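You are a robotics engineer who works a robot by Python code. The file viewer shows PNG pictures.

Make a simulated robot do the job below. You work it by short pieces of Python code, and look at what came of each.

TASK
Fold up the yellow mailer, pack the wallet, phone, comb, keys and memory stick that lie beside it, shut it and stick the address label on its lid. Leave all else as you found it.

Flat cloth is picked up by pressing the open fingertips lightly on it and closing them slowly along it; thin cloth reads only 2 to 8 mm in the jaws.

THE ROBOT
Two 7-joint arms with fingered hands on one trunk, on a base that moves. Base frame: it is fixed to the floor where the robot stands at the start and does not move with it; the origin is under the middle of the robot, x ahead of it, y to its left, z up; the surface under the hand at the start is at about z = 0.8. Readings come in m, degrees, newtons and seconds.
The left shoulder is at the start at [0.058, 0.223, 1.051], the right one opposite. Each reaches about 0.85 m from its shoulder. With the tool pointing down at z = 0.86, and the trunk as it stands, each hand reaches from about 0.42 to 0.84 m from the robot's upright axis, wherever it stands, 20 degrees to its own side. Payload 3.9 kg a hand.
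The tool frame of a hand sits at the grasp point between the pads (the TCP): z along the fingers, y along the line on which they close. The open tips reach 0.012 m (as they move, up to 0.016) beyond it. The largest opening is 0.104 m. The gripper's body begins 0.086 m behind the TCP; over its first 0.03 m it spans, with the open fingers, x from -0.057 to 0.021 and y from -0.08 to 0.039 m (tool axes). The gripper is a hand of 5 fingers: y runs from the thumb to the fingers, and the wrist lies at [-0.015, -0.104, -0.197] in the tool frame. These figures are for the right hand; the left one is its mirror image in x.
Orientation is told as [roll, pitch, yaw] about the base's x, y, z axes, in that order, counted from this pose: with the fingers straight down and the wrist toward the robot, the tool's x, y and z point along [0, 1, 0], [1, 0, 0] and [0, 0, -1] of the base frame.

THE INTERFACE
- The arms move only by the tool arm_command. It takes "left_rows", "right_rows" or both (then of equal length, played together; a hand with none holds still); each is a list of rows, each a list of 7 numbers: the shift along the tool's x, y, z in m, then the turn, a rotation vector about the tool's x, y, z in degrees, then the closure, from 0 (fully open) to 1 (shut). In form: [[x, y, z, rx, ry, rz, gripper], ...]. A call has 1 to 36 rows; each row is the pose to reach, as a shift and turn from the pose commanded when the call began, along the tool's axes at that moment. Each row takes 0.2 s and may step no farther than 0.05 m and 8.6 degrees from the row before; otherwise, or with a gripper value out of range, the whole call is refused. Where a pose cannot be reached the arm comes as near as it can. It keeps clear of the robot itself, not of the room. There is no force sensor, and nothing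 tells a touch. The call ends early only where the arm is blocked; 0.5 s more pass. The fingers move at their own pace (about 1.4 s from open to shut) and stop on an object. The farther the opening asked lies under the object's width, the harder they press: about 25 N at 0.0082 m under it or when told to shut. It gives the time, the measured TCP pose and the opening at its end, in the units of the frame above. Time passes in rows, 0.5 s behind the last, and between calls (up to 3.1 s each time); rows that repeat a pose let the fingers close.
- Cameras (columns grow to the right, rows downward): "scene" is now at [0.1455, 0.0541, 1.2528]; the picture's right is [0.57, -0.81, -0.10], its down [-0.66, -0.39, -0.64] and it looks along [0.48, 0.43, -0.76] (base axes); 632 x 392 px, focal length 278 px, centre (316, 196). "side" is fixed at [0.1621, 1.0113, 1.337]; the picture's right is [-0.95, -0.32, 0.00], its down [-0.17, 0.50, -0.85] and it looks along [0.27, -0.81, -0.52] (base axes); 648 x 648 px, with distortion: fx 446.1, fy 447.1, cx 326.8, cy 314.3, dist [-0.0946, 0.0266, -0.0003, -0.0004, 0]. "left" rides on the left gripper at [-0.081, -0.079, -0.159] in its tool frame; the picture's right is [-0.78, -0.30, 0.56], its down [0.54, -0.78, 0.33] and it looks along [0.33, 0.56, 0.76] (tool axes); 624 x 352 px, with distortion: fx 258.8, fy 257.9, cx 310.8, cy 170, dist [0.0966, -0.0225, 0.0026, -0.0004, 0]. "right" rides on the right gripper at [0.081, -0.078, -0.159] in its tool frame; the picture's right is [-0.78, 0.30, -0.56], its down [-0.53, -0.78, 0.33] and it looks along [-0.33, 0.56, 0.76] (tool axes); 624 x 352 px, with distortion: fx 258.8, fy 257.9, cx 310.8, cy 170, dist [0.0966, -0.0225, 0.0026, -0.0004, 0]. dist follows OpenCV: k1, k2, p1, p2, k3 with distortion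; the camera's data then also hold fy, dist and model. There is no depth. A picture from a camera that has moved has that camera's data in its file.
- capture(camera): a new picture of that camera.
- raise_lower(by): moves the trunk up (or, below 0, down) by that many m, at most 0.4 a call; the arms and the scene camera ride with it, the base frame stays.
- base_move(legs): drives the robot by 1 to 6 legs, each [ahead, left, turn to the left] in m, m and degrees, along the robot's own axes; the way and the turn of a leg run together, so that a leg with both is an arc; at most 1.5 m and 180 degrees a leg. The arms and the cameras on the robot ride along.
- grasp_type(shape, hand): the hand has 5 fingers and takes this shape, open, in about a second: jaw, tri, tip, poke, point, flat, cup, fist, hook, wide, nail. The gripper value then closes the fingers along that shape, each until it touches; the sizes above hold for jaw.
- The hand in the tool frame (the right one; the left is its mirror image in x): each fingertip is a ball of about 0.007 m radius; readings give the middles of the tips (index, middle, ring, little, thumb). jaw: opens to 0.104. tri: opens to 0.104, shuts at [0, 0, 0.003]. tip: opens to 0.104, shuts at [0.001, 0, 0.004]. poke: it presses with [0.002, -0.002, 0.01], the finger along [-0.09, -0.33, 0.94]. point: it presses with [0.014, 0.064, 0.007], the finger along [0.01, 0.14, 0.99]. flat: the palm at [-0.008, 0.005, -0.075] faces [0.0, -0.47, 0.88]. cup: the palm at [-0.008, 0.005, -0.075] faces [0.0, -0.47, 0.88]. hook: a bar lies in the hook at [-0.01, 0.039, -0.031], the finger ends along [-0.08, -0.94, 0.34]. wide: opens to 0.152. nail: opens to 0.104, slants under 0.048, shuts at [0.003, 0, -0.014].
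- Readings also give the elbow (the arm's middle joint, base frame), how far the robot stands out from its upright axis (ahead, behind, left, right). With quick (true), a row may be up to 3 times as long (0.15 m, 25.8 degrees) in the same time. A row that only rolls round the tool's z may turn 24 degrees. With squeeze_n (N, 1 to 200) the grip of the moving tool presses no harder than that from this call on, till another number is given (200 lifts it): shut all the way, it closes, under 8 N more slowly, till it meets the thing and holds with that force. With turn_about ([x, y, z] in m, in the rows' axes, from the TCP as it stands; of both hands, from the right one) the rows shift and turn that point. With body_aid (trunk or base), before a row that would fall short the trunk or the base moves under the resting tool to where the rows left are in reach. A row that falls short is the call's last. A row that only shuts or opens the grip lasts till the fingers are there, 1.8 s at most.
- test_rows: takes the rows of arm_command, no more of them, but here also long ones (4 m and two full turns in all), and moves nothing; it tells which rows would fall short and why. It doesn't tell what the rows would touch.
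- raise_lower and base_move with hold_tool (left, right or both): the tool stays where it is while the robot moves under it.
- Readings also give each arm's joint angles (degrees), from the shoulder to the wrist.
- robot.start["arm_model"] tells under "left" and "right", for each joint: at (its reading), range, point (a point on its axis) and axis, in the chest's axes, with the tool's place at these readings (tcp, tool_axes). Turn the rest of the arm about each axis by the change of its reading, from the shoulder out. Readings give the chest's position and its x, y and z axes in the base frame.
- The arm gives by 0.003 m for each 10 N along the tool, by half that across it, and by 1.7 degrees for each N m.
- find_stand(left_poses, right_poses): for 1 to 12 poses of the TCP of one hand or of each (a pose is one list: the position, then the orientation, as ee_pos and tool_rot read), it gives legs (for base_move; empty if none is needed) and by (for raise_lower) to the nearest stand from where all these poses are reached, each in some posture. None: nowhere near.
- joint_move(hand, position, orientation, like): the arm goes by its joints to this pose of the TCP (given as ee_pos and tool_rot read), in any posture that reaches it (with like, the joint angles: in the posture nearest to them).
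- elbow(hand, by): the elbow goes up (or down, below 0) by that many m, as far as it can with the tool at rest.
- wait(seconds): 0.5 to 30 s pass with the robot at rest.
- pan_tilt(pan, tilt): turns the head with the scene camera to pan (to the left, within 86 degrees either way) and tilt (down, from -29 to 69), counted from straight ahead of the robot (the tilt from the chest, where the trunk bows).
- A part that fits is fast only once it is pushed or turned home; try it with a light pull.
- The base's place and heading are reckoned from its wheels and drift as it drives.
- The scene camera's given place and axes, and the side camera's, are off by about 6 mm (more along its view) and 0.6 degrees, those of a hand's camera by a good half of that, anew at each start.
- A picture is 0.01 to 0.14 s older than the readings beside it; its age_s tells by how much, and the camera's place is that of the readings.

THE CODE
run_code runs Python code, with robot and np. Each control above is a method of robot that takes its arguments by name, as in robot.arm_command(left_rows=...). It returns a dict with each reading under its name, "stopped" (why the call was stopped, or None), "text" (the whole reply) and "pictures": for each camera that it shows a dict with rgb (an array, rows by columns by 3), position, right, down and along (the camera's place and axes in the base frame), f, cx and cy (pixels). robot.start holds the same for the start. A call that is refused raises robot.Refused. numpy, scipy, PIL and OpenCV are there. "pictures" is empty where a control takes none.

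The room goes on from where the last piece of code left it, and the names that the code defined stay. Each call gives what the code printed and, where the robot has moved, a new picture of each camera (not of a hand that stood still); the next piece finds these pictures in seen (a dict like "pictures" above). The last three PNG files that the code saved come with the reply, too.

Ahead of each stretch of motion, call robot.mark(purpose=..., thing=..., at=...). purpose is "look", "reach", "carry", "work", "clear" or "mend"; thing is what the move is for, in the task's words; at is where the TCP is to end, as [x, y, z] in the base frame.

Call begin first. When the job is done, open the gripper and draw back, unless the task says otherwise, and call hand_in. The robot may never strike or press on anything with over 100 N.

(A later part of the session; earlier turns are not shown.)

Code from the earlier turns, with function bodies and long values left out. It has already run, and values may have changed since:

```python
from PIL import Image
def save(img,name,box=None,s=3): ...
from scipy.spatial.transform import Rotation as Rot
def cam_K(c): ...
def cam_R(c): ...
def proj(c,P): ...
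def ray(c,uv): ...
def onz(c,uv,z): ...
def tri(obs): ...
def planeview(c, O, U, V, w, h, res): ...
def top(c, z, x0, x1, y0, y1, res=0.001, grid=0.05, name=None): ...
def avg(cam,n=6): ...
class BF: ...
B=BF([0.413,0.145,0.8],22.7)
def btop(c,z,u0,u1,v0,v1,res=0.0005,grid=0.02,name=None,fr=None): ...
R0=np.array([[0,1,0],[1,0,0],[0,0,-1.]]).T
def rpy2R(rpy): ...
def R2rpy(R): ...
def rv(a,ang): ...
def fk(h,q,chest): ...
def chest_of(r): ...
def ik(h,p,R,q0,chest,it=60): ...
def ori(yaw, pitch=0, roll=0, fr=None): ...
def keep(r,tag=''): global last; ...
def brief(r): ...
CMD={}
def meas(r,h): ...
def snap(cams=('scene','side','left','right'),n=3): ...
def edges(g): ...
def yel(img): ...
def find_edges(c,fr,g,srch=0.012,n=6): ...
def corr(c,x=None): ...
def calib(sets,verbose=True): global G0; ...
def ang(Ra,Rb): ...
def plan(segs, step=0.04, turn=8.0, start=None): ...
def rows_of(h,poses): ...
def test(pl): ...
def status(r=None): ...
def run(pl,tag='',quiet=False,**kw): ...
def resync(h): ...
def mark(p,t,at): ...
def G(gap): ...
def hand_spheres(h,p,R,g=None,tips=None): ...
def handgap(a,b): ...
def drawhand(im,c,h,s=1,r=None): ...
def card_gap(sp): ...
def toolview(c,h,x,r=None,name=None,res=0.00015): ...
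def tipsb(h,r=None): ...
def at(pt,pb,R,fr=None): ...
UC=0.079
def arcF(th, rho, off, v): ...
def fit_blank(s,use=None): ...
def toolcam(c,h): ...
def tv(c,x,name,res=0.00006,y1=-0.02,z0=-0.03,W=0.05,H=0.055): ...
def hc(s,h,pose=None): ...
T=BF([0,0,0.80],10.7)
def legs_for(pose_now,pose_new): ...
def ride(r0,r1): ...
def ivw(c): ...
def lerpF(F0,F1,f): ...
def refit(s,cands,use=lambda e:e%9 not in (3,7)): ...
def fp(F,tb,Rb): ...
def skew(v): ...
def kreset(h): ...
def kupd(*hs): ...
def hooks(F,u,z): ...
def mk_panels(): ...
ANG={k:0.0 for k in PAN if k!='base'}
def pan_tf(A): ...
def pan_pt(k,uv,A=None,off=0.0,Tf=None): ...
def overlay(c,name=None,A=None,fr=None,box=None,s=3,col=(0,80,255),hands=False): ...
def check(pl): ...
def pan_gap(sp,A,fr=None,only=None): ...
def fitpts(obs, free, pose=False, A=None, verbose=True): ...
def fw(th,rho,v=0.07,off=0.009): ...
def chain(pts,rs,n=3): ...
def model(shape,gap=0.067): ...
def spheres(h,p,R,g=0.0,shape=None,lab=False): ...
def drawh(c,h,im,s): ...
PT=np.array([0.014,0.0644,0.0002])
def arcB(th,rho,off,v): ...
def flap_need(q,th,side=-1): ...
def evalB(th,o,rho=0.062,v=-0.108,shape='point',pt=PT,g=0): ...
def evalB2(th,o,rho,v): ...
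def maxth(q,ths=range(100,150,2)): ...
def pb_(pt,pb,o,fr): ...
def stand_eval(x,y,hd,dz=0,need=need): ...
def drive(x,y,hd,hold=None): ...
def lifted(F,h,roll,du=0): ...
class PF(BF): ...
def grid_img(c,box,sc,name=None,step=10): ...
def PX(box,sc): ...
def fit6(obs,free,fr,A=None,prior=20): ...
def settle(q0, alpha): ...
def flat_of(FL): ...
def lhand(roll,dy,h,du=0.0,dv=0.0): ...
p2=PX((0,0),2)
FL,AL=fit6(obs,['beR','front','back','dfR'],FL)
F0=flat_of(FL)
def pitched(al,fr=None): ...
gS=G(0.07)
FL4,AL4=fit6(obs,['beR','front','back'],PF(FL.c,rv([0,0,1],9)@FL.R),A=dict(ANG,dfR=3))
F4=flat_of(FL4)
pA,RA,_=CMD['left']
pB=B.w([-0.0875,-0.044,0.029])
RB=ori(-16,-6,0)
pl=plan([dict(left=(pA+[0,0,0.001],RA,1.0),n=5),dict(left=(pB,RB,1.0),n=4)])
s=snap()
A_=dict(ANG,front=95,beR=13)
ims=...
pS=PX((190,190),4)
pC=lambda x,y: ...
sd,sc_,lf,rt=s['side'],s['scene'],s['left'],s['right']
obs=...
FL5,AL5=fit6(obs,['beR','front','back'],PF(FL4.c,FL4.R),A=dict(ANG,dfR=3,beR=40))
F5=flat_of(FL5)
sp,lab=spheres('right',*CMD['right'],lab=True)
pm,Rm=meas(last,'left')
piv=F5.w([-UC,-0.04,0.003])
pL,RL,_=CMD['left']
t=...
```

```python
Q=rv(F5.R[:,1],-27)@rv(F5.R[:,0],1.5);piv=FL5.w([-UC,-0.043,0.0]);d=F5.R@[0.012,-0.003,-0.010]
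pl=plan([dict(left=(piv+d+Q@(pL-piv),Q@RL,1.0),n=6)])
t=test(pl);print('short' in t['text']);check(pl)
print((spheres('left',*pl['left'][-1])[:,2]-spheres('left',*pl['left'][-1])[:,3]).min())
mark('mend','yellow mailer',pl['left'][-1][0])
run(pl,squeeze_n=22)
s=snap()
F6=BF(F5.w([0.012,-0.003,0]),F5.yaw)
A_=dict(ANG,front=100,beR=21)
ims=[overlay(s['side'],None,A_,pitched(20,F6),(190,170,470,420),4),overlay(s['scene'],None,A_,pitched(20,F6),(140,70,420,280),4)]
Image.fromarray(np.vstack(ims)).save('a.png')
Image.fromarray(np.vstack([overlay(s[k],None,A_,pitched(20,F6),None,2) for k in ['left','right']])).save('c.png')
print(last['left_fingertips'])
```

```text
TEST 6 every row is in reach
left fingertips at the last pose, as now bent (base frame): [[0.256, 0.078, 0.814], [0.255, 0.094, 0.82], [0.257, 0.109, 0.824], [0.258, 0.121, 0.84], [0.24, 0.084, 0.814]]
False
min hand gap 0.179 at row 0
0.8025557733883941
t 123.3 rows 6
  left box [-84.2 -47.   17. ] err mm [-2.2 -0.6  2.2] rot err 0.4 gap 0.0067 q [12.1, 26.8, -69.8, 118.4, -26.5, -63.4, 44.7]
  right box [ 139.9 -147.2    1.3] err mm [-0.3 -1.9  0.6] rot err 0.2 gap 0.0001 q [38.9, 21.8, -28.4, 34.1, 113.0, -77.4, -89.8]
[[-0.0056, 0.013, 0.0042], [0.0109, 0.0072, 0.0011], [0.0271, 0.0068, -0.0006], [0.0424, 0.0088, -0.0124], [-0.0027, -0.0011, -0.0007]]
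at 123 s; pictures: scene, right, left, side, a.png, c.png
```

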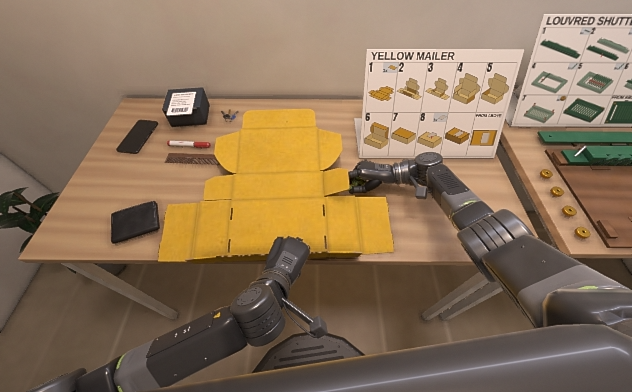

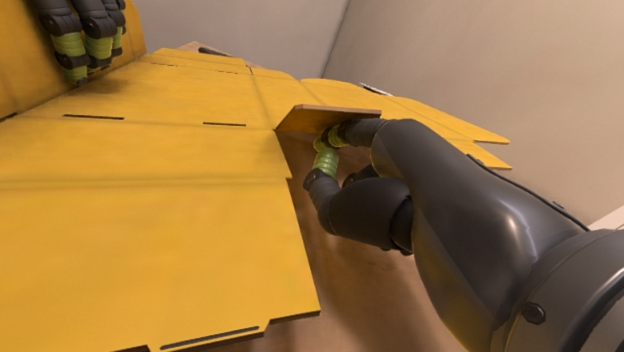

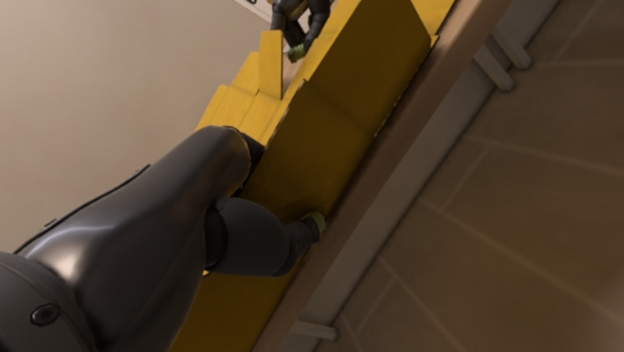

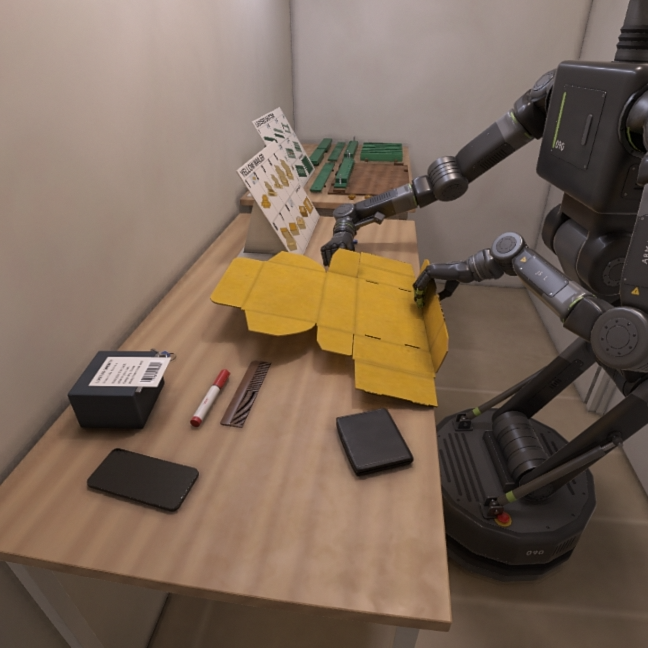

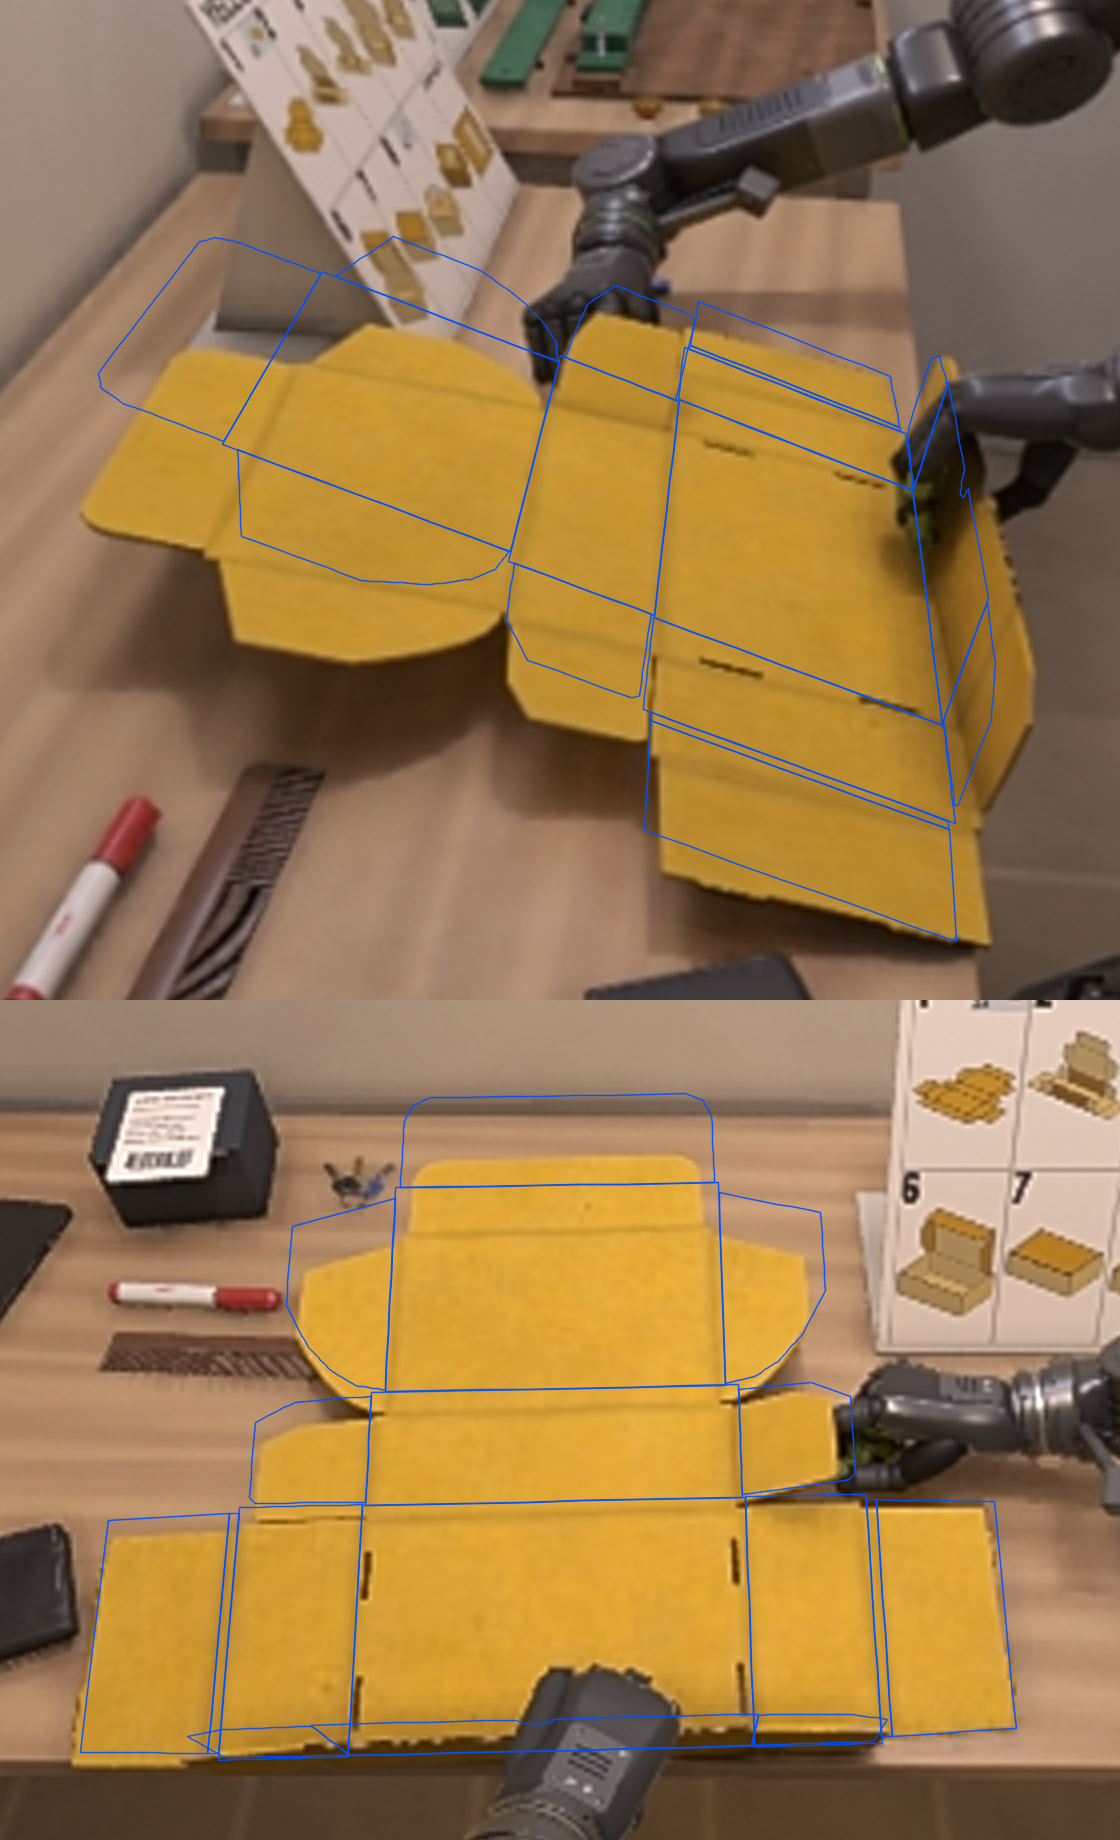

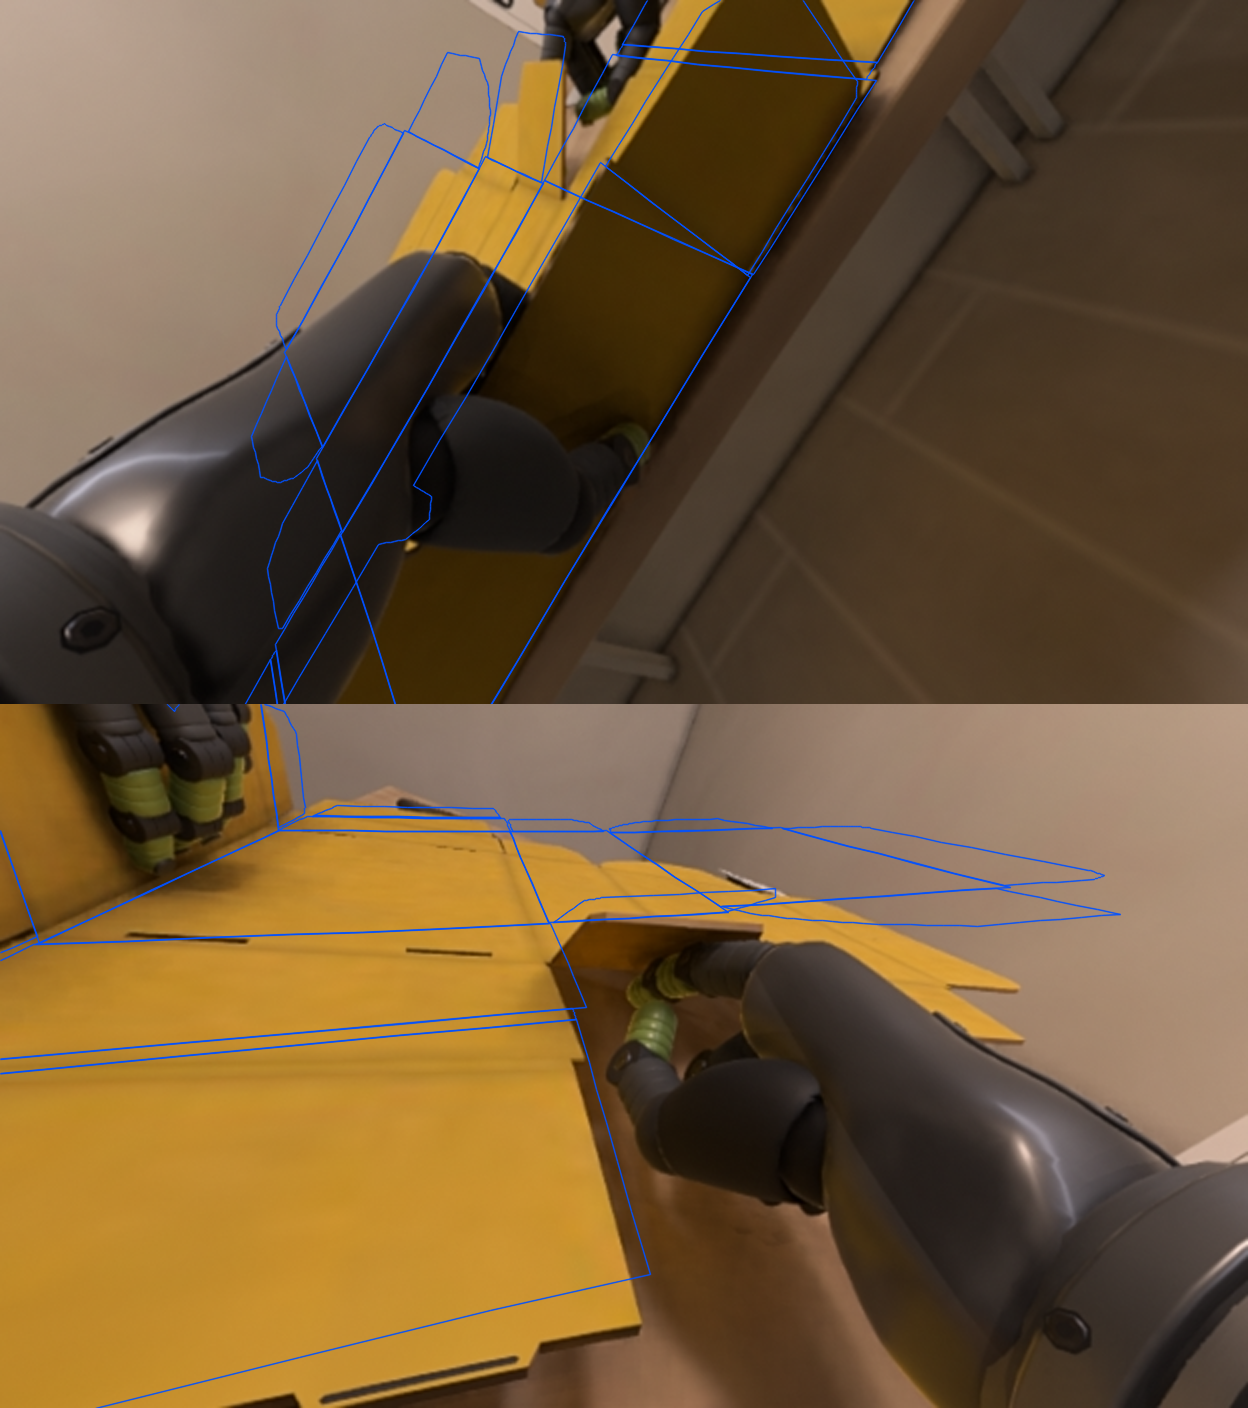

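```python
pS=PX((190,170),4);pC=lambda x,y:PX((140,70),4)(x,y-1000)
sd,sc_,lf,rt=s['side'],s['scene'],s['left'],s['right']
obs=[(sd,'inL',(72.7,286),pS(661,871)),(sd,'inL',(-72.7,286),pS(991,943)),(sd,'dfL',(280,183),pS(236,639)),(sd,'beL',(137,197),pS(526,716)),(sd,'inR',(72.7,-286),pS(703,325)),(sd,'dfR',(280,-183),pS(368,323)),(sd,'beR',(137,-197),pS(601,313)),(sd,'beR',(84,-196),pS(685,329)),(sd,'feL',(-137,197),pS(1031,724)),
(sc_,'inR',(72.7,-286),pC(985,1508)),(sc_,'inR',(-72.7,-286),pC(1015,1727)),(sc_,'inL',(72.7,286),pC(111,1538)),(sc_,'inL',(-72.7,286),pC(73,1765)),(sc_,'dfL',(280,183),pC(305,1272)),(sc_,'dfR',(280,-183),pC(805,1257)),(rt,'inR',(72.7,-286),p2(641,1328-704)),(rt,'dfR',(280,-183),p2(1024,1040-704)),(rt,'beR',(84,-196),p2(592,917-704)),(lf,'front',(-156,-122.5),p2(610,158)),(lf,'beR',(84,-196),p2(561,61))]
FL6,AL6=fit6(obs,['beR','front','back'],pitched(12,F6),A=dict(ANG,dfR=3,beR=30))
F6=flat_of(FL6);print(T.b(F6.c),F6.yaw, np.round(Rot.from_matrix(F6.R.T@FL6.R).as_euler('xyz',degrees=True),1))
sp,lab=spheres('right',*CMD['right'],lab=True);print(pan_gap(sp,AL6,FL6))
print('finger',np.round(FL6.b(CMD['right'][0]+CMD['right'][1]@PT)*1000,1),np.round(F6.b(sp[[83,88,93],:3])*1000,1))
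pm,Rm=meas(last,'left');print('left tips',np.round(FL6.b(np.array(last['left_fingertips'])@Rm.T+pm)*1000,1),F6.b(pm))
print(T.b(FL6.w([[-0.079,-0.045,0],[-0.079,-0.124,0],[-0.079,0.124,0],[-0.0727,0.286,0],[0.0727,0.286,0],[-0.0727,-0.286,0],[0.34,-0.11,0]]))*1000)
print(robot.start['arm_model']['right']['range'],robot.start['arm_model']['left']['range'])
B.set(F6.c,F6.yaw)
arc=[(np.array([0.137,-0.10,0.040]),(76,33,22)),(arcB(70,0.068,0.0085,-0.10),(78,35,10)),(arcB(90,0.064,0.0085,-0.10),(82,15,0)),(arcB(110,0.062,0.0085,-0.10),(80,8,0)),(arcB(130,0.058,0.0085,-0.10),(74,10,0))]
segs=[dict(right=(at(PT,p,ori(*o)),ori(*o),0.0)) for p,o in arc]
pl=plan(segs);t=test(pl)
print([round(card_gap(spheres('right',*x)),3) if np.isscalar(card_gap(spheres('right',*x))) else card_gap(spheres('right',*x)) for x in pl['right']])
```

```text
T [337.3129  86.1694  19.7442] rpy [ -0.3 -12.1  13.9] {'beR': 30.5, 'front': 84.9, 'back': -2.1} res 4.9 1.14
[0.3391 0.0862 0.    ] 13.810128026145986 [ -0.3 -12.1   0.1]
{'base': (36, 93), 'front': (184, 103), 'back': (8, 93), 'lid': (36, 93), 'tuck': (159, 75), 'feL': (320, 93), 'beL': (251, 93), 'dfL': (245, 93), 'sideL': (257, 93), 'stripL': (335, 93), 'inL': (341, 93), 'feR': (168, 99), 'beR': (-1, 88), 'dfR': (32, 92), 'sideR': (12, 102), 'stripR': (15, 101), 'inR': (12, 99)}
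finger [ 120.6 -137.4   -5.7] [[ 122.5 -211.2   81.3]
 [ 122.1 -170.5   64.7]
 [ 117.4 -137.4   40.2]]
left tips [[-75.7 -54.2  11.9]
 [-73.7 -37.2  16.5]
 [-66.9 -22.9  20.5]
 [-60.2 -11.3  34.5]
 [-87.5 -45.3  15.4]] [-0.0883 -0.0433  0.017 ]
[[ 262.617    36.9692    3.4386]
 [ 266.9032  -41.9136    3.7998]
 [ 253.448   205.7186    2.6661]
 [ 250.8102  367.8185    3.2422]
 [ 392.782   375.6717   33.6313]
 [ 281.8439 -203.333     5.857 ]
 [ 675.2645   -5.3037   91.3082]]
[[-66.0, 170.0], [-23.0, 147.0], [-147.0, 147.0], [2.0, 144.0], [-164.0, 164.0], [-115.0, 115.0], [-172.0, 172.0]] [[-66.0, 170.0], [-23.0, 147.0], [-147.0, 147.0], [2.0, 144.0], [-164.0, 164.0], [-115.0, 115.0], [-172.0, 172.0]]
TEST 9 right hand would fall short: row 1, 2 (row 1: the arm is stretched; short by 0.006 m and 1.0 degrees; another posture of the arm reaches the last pose; with body_aid the robot looks for a place from which the rows are in reach)
right fingertips at the last pose, as now bent (base frame): [[0.387, 0.061, 0.852], [0.408, -0.018, 0.897], [0.423, -0.023, 0.901], [0.435, -0.023, 0.905], [0.382, 0.024, 0.873]]
[0.055, 0.03, 0.061, 0.092, 0.105, 0.117, 0.13, 0.153, 0.167]
at 123 s; pictures: scene, side
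```

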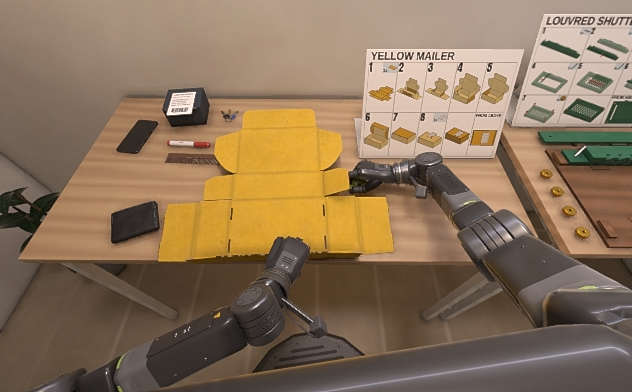

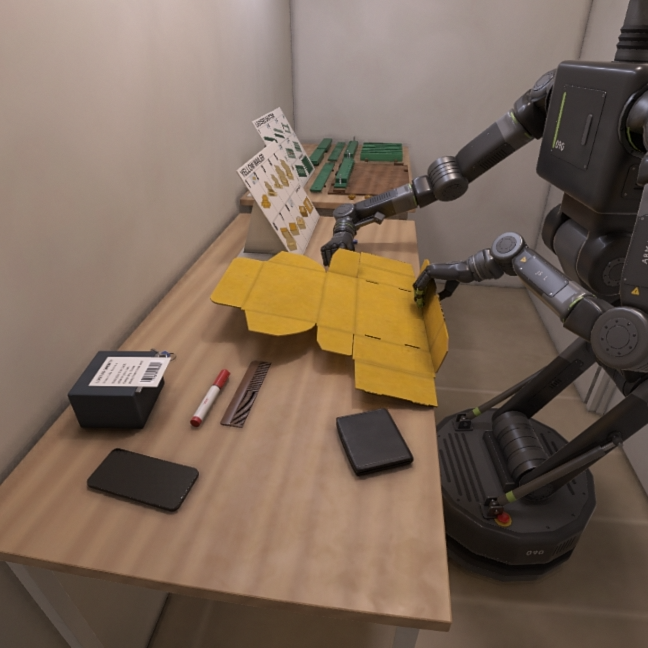

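```python
pL,RL,_=CMD['left'];piv=FL6.w([-UC,-0.043,0.0]);Q=rv(F6.R[:,1],-9)
RI2=CMD['right'][1];pI=at(PT,[0.129,-0.100,0.037],RI2)
pl=plan([dict(left=(piv+Q@(pL-piv),Q@RL,1.0),n=3),dict(right=(pI,RI2,0.0),n=4)])
t=test(pl);check(pl);print(card_gap(spheres('right',pI,RI2,0.0)))
sp=spheres('right',pI,RI2,0.0);print('low',(sp[:,2]-sp[:,3]).min(),pan_gap(sp,dict(AL6,beR=22),pitched(18),only=['base','back','beR','sideR','stripR','inR','dfR','lid']))
assert 'short' not in t['text']
mark('reach','back wall of the yellow mailer',pI)
run(pl,squeeze_n=22)
s=snap()
A_=dict(ANG,front=86,beR=21,back=-2)
ims=[overlay(s['side'],None,A_,pitched(18,F6),(190,170,470,420),4),overlay(s['scene'],None,A_,pitched(18,F6),(140,70,420,280),4)]
Image.fromarray(np.vstack(ims)).save('a.png')
Image.fromarray(np.vstack([overlay(s[k],None,A_,pitched(18,F6),None,2) for k in ['left','right']])).save('c.png')
print(last['left_fingertips'],last['right_fingertips'])
```

```text
TEST 7 every row is in reach
left fingertips at the last pose, as now bent (base frame): [[0.254, 0.078, 0.815], [0.25, 0.094, 0.82], [0.251, 0.109, 0.825], [0.251, 0.121, 0.841], [0.241, 0.083, 0.813]]
right fingertips at the last pose, as now bent (base frame): [[0.465, 0.081, 0.837], [0.494, -0.009, 0.837], [0.509, -0.014, 0.835], [0.522, -0.015, 0.834], [0.464, 0.038, 0.842]]
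min hand gap 0.190 at row 0
0.07261514345887976
low 0.8107225564851097 {'base': (42, 106), 'back': (1, 89), 'lid': (14, 89), 'beR': (-1, 83), 'dfR': (10, 88), 'sideR': (27, 97), 'stripR': (31, 97), 'inR': (31, 97)}
t 125.6 rows 7
  left box [-87.1 -41.2  15.5] err mm [0.5 1.9 2. ] rot err 0.6 gap 0.0054 q [7.5, 27.0, -70.8, 115.7, -42.9, -58.2, 51.3]
  right box [ 118.7 -151.6   -1.7] err mm [-1.3  0.6  0.6] rot err 0.2 gap 0.0960 q [42.0, 16.8, -28.8, 28.8, 111.2, -75.4, -91.0]
[[-0.0054, 0.013, 0.0046], [0.0109, 0.0072, 0.0011], [0.0271, 0.0068, -0.0006], [0.0424, 0.0088, -0.0124], [-0.002, -0.0013, 0.0004]] [[0.0141, 0.0629, 0.0003], [-0.0106, -0.0066, -0.0574], [-0.0258, -0.0093, -0.0627], [-0.0372, -0.0091, -0.067], [0.0176, 0.0305, -0.027]]
at 126 s; pictures: scene, right, left, side, a.png, c.png
```

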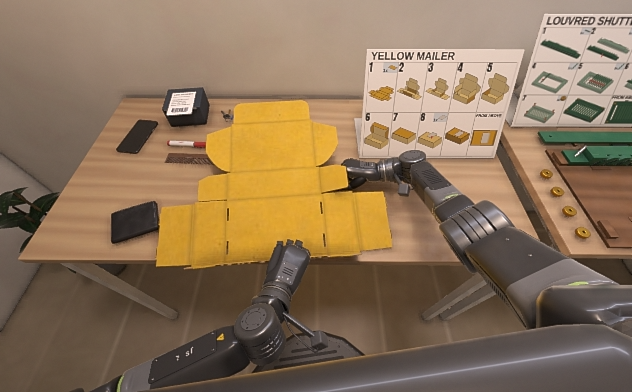

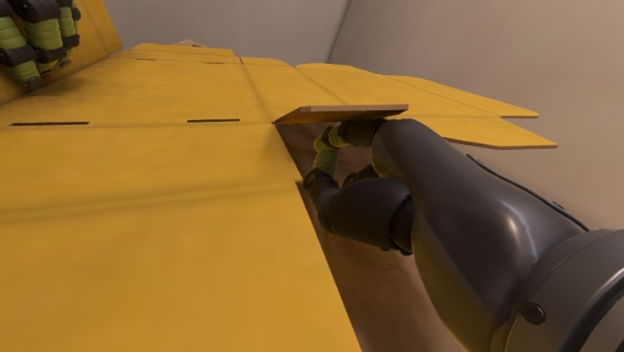

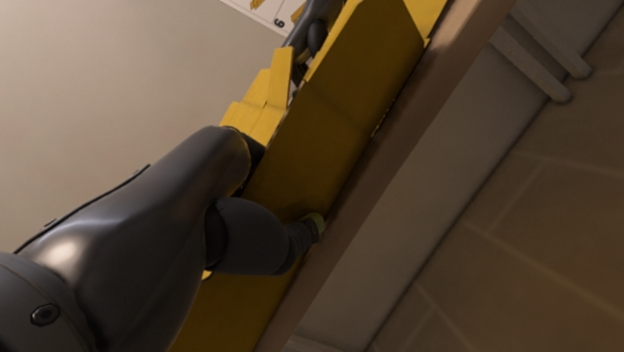

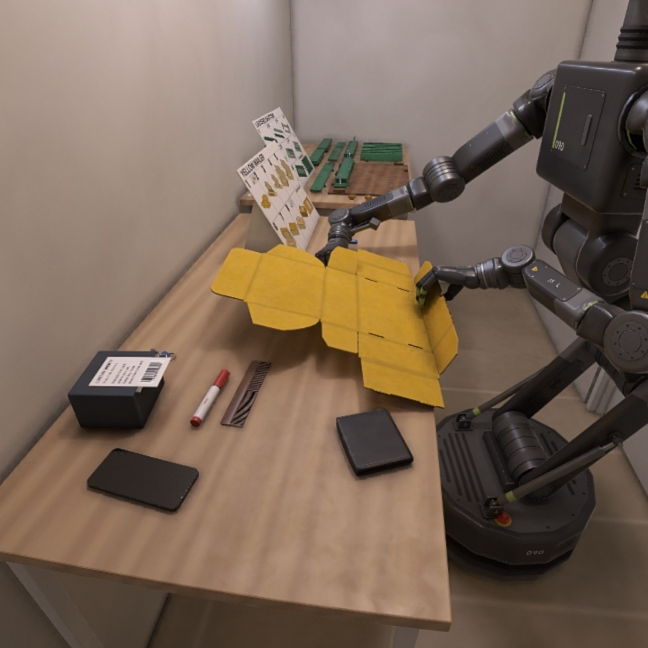

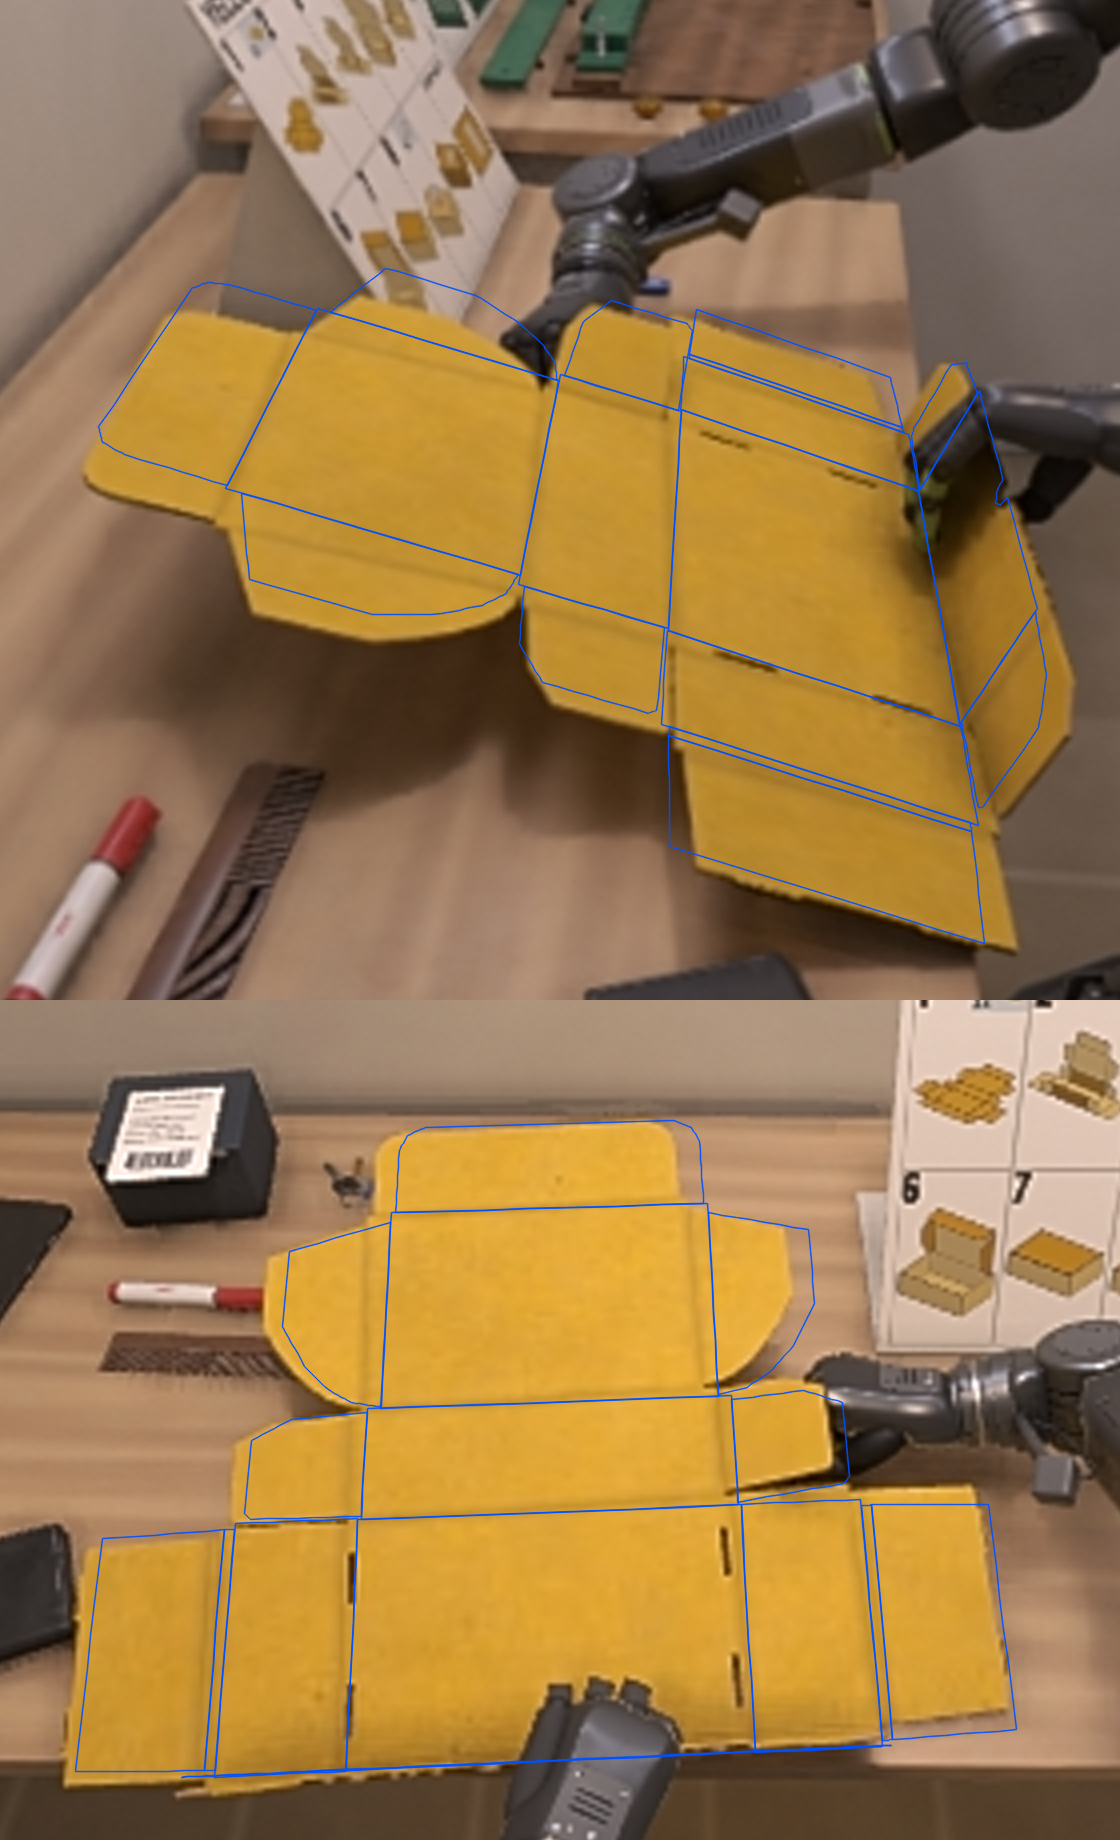

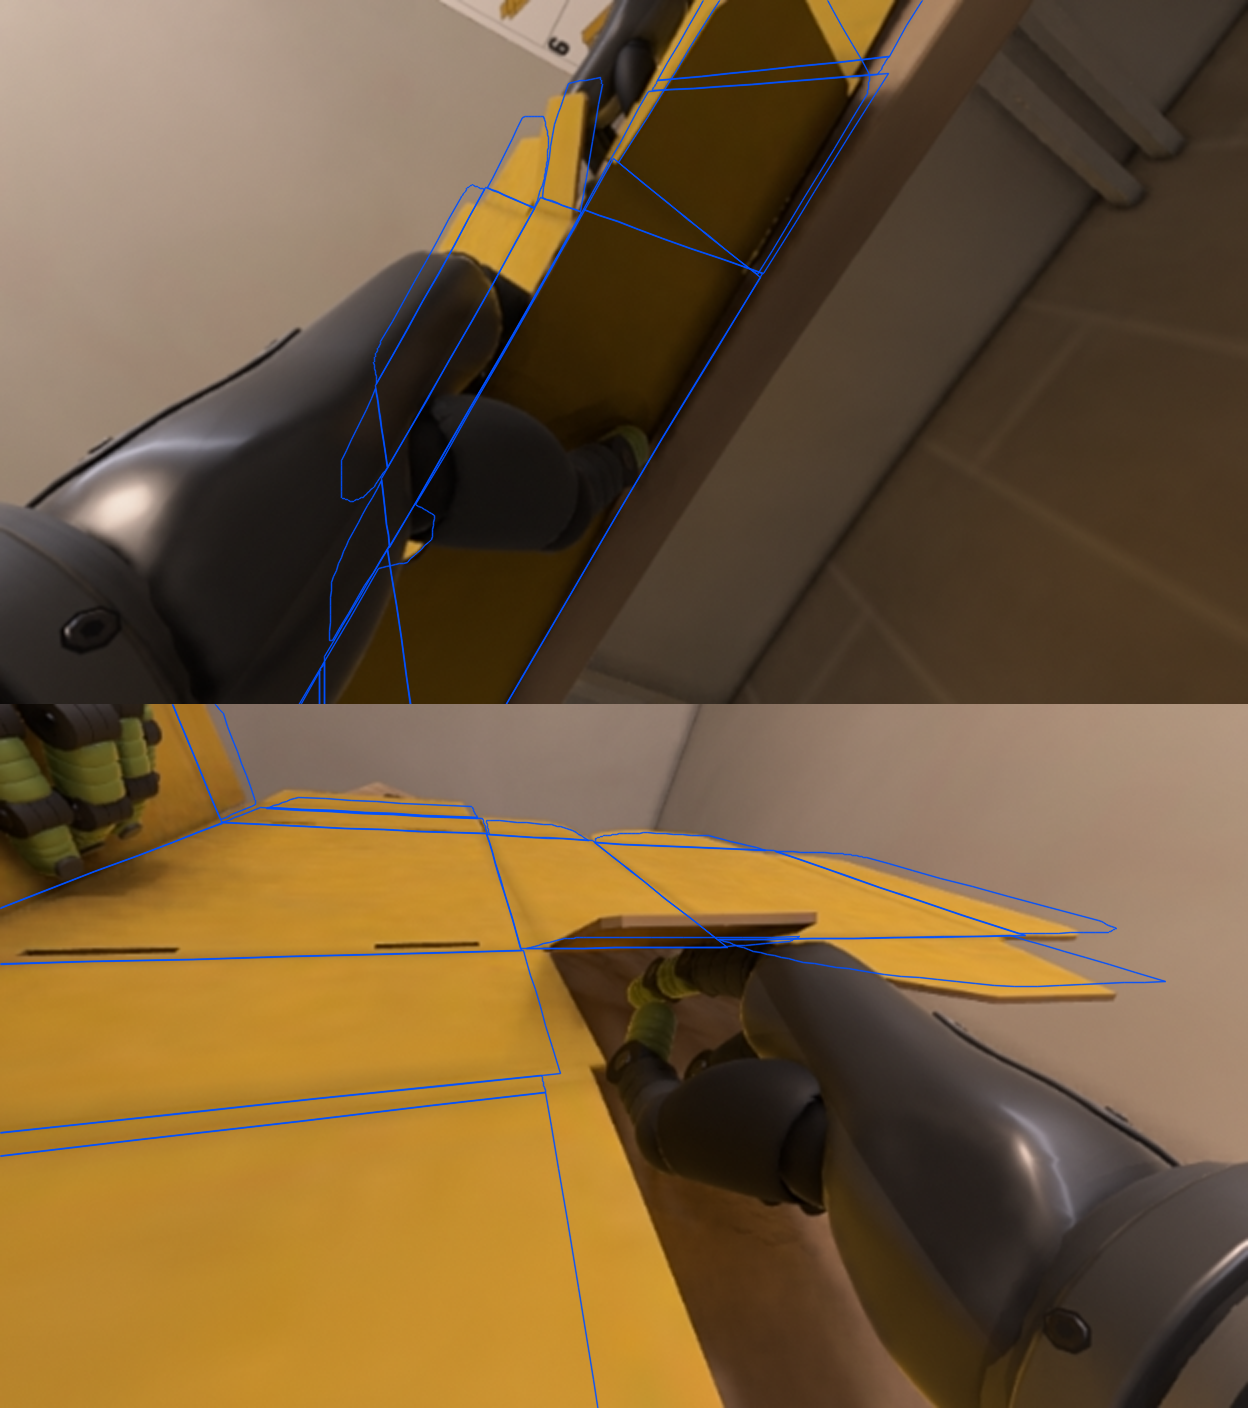

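```python
sd,sc_,lf,rt=s['side'],s['scene'],s['left'],s['right']
obs=[(sd,'inL',(72.7,286),pS(696,865)),(sd,'inL',(-72.7,286),pS(1019,948)),(sd,'dfL',(280,183),pS(253,613)),(sd,'beL',(137,197),pS(550,703)),(sd,'inR',(72.7,-286),pS(690,316)),(sd,'dfR',(280,-183),pS(362,295)),(sd,'beR',(137,-197),pS(593,303)),(sd,'feL',(-137,197),pS(1071,733)),
(sc_,'inR',(72.7,-286),pC(974,1486)),(sc_,'inR',(-72.7,-286),pC(1008,1707)),(sc_,'inL',(72.7,286),pC(87,1551)),(sc_,'inL',(-72.7,286),pC(64,1785)),(sc_,'dfL',(280,183),pC(267,1257)),(sc_,'dfR',(280,-183),pC(784,1228)),(rt,'sideR',(79.5,-202.5),p2(605,1066-704)),(rt,'dfR',(280,-183),p2(1115,995-704)),(rt,'beR',(137,-197),p2(816,917-704)),(rt,'base',(79,-124),p2(548,950-704)),(lf,'front',(-156,-122.5),p2(608,160)),(lf,'beR',(84,-196),p2(585,94))]
FL7,AL7=fit6(obs,['beR','front','back'],pitched(17,F6),A=dict(ANG,dfR=3,beR=25))
F7=flat_of(FL7);print(T.b(F7.c),F7.yaw, np.round(Rot.from_matrix(F7.R.T@FL7.R).as_euler('xyz',degrees=True),1))
B.set(F7.c,F7.yaw)
sp,lab=spheres('right',*CMD['right'],lab=True);print(pan_gap(sp,AL7,FL7))
print('finger',np.round(B.b(sp[[83,88,93],:3])*1000,1))
print('thumb',[np.round(B.b(x[:3])*1000).tolist()+[x[3]] for x,l in zip(sp,lab) if l=='thumb'])
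for al in (14,10,5,0): print(al,settle(np.c_[B.b(sp[:,:3]),sp[:,3]],al),pan_gap(sp,AL7,pitched(al),only=['sideR','stripR','inR']))
pm,Rm=meas(last,'left');print('left tips',np.round(FL7.b(np.array(last['left_fingertips'])@Rm.T+pm)*1000,1),B.b(pm))
print(T.b(FL7.w([[-0.079,-0.045,0],[-0.079,-0.124,0],[-0.079,0.124,0],[-0.0727,0.286,0],[0.0727,0.286,0],[-0.0727,-0.286,0]]))*1000, T.b(B.w([[0.0727,0.286,0],[0,0.289,0]])))
print(np.round(Rot.from_matrix(B.R.T@Rm@R0.T).as_euler('xyz',degrees=True),1))
```

```text
T [338.3964  90.7633  24.9971] rpy [ -0.3 -16.5  16.4] {'beR': 26.0, 'front': 79.9, 'back': -2.0} res 4.6 1.24
[0.3417 0.091  0.    ] 16.29836536873146 [ -0.3 -16.5   0.1]
{'base': (37, 106), 'front': (177, 103), 'back': (3, 90), 'lid': (25, 90), 'tuck': (151, 72), 'feL': (301, 93), 'beL': (225, 93), 'dfL': (219, 93), 'sideL': (231, 93), 'stripL': (309, 93), 'inL': (316, 93), 'feR': (155, 39), 'beR': (0, 88), 'dfR': (21, 88), 'sideR': (16, 97), 'stripR': (18, 97), 'inR': (18, 97)}
finger [[ 123.4 -184.1   78.3]
 [ 124.7 -143.4   61.7]
 [ 121.5 -110.1   37.2]]
thumb [[107.0, -230.0, 57.0, np.float64(0.017)], [105.0, -224.0, 51.0, np.float64(0.016200000000000003)], [103.0, -218.0, 45.0, np.float64(0.015399999999999999)], [101.0, -211.0, 39.0, np.float64(0.0146)], [99.0, -205.0, 33.0, np.float64(0.013800000000000002)], [97.0, -199.0, 27.0, np.float64(0.013)], [98.0, -191.0, 28.0, np.float64(0.012)], [99.0, -183.0, 29.0, np.float64(0.011)], [99.0, -175.0, 29.0, np.float64(0.01)], [100.0, -167.0, 30.0, np.float64(0.009)], [103.0, -161.0, 34.0, np.float64(0.008833333333333334)], [106.0, -156.0, 38.0, np.float64(0.008666666666666666)], [109.0, -150.0, 42.0, np.float64(0.0085)]]
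14 (np.float64(6.5), 38, 0) {'sideR': (10, 98), 'stripR': (14, 98), 'inR': (14, 98)}
10 (np.float64(23.0), 33, 0) {'sideR': (6, 99), 'stripR': (10, 99), 'inR': (12, 99)}
5 (np.float64(41.0), 26, 0) {'sideR': (8, 99), 'stripR': (12, 99), 'inR': (14, 99)}
0 (np.float64(55.0), 20, 0) {'sideR': (18, 99), 'stripR': (21, 99), 'inR': (22, 99)}
left tips [[-78.2 -53.   13.1]
 [-76.2 -36.2  18.1]
 [-69.2 -22.1  22.4]
 [-63.1 -10.5  36.8]
 [-89.7 -43.   15. ]] [-0.0919 -0.0419  0.0155]
[[ 267.4268   38.4923    2.7023]
 [ 275.1335  -40.1301    3.0491]
 [ 250.9402  206.6846    1.9605]
 [ 241.1462  368.5073    3.0431]
 [ 379.8459  382.2855   44.4403]
 [ 296.9469 -200.7589    5.5539]] [[0.3861 0.3827 0.    ]
 [0.3135 0.3786 0.    ]]
[ 19.  -25.4 -33.9]
at 126 s; pictures: none, as the robot has not moved
```

```python
MJ=np.array([0.0111,0.0405,0.0035])
pL,RL,_=CMD['left']
def hold(al,o,dz=0.0,u=-0.038,v=-0.036):
    R=ori(*o);return (pitched(al).w([u,v,0.0105+dz])-R@MJ,R,gS)
pR,RR,_=CMD['right']
segs=[dict(left=(pL+[0,0,0.002],RL,G(0.045)),n=3),dict(left=hold(16.5,(-22,19,10),0.001),n=3),dict(left=hold(8,(-15,7,4),-0.001),right=(pR+B.R@[0.0,0.005,0],RR,0.0),n=3),dict(left=hold(0,(-10,-3,0),-0.003),right=(pR+B.R@[0.0,0.009,0],RR,0.0),n=3),dict(left=hold(0,(-10,-3,0),-0.0075),n=2)]
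pl=plan(segs)
als=[16.5]*6+[13.7,10.8,8,5.3,2.7,0,0,0]
for (p,R,g),al in zip(pl['left'],als): print(al,np.round(B.b(p)*1000),pan_gap(spheres('left',p,R,g),dict(ANG,front=88),pitched(al),only=['front','base']))
t=test(pl);check(pl)
```

```text
16.5 [-93. -44.  14.] {'base': (7, 53), 'front': (-7, 53)}
16.5 [-93. -44.  15.] {'base': (9, 53), 'front': (-4, 45)}
16.5 [-93. -44.  16.] {'base': (11, 53), 'front': (-2, 45)}
16.5 [-89. -40.  14.] {'base': (9, 53), 'front': (4, 45)}
16.5 [-86. -36.  12.] {'base': (6, 53), 'front': (4, 0)}
16.5 [-83. -32.  11.] {'base': (2, 53), 'front': (4, 1)}
13.7 [-83. -34.  12.] {'base': (1, 64), 'front': (6, 1)}
10.8 [-82. -35.  12.] {'base': (1, 64), 'front': (7, 2)}
8 [-82. -36.  13.] {'base': (0, 64), 'front': (9, 2)}
5.3 [-81. -38.  13.] {'base': (-1, 64), 'front': (9, 2)}
2.7 [-80. -39.  13.] {'base': (-1, 64), 'front': (10, 2)}
0 [-80. -40.  13.] {'base': (-2, 64), 'front': (9, 87)}
0 [-80. -40.  11.] {'base': (-4, 64), 'front': (8, 87)}
0 [-80. -40.   9.] {'base': (-7, 64), 'front': (7, 87)}
TEST 14 every row is in reach
left fingertips at the last pose, as now bent (base frame): [[0.267, 0.089, 0.804], [0.259, 0.105, 0.808], [0.256, 0.121, 0.809], [0.258, 0.137, 0.821], [0.252, 0.091, 0.808]]
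right fingertips at the last pose, as now bent (base frame): [[0.463, 0.089, 0.837], [0.491, 0.0, 0.837], [0.507, -0.005, 0.834], [0.519, -0.006, 0.834], [0.462, 0.047, 0.842]]
min hand gap 0.144 at row 13
at 126 s; pictures: scene, side
```

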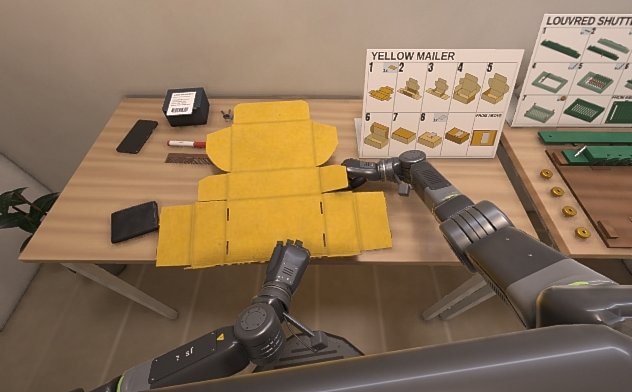

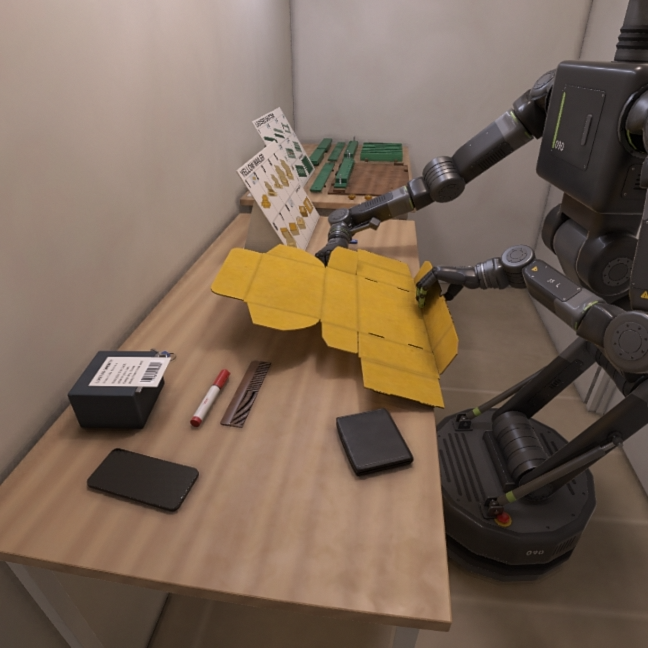

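```python
mark('work','back wall of the yellow mailer',pl['left'][-1][0])
run(pl,squeeze_n=200)
s=snap()
A_=dict(ANG,front=88,beR=21,back=55)
ims=[overlay(s['side'],None,A_,B,(210,170,490,420),4),overlay(s['scene'],None,A_,B,(140,70,420,280),4)]
Image.fromarray(np.vstack(ims)).save('a.png')
Image.fromarray(np.vstack([overlay(s[k],None,A_,B,None,2) for k in ['left','right']])).save('c.png')
print(last['left_fingertips'],last['right_fingertips'])
```

```text
t 130.5 rows 14
  left box [-76.5 -40.4  22.5] err mm [ 3.  -0.4 13.9] rot err 2.4 gap 0.0674 q [14.2, 15.8, -55.9, 115.2, -5.5, -84.1, 47.0]
  right box [ 110.7 -155.4   -4.4] err mm [ 0.5 -2.7 -2.1] rot err 0.4 gap 0.0960 q [42.5, 15.8, -28.8, 27.5, 110.9, -75.1, -91.2]
[[-0.0062, 0.0396, 0.0035], [0.0112, 0.0391, 0.0033], [0.0268, 0.0429, 0.0], [0.0427, 0.0435, -0.0128], [0.0, -0.0438, 0.0028]] [[0.013, 0.0607, 0.0014], [-0.0106, -0.0066, -0.0574], [-0.0258, -0.0093, -0.0627], [-0.0372, -0.0091, -0.067], [0.0167, 0.0323, -0.0271]]
at 131 s; pictures: scene, right, left, side, a.png, c.png
```

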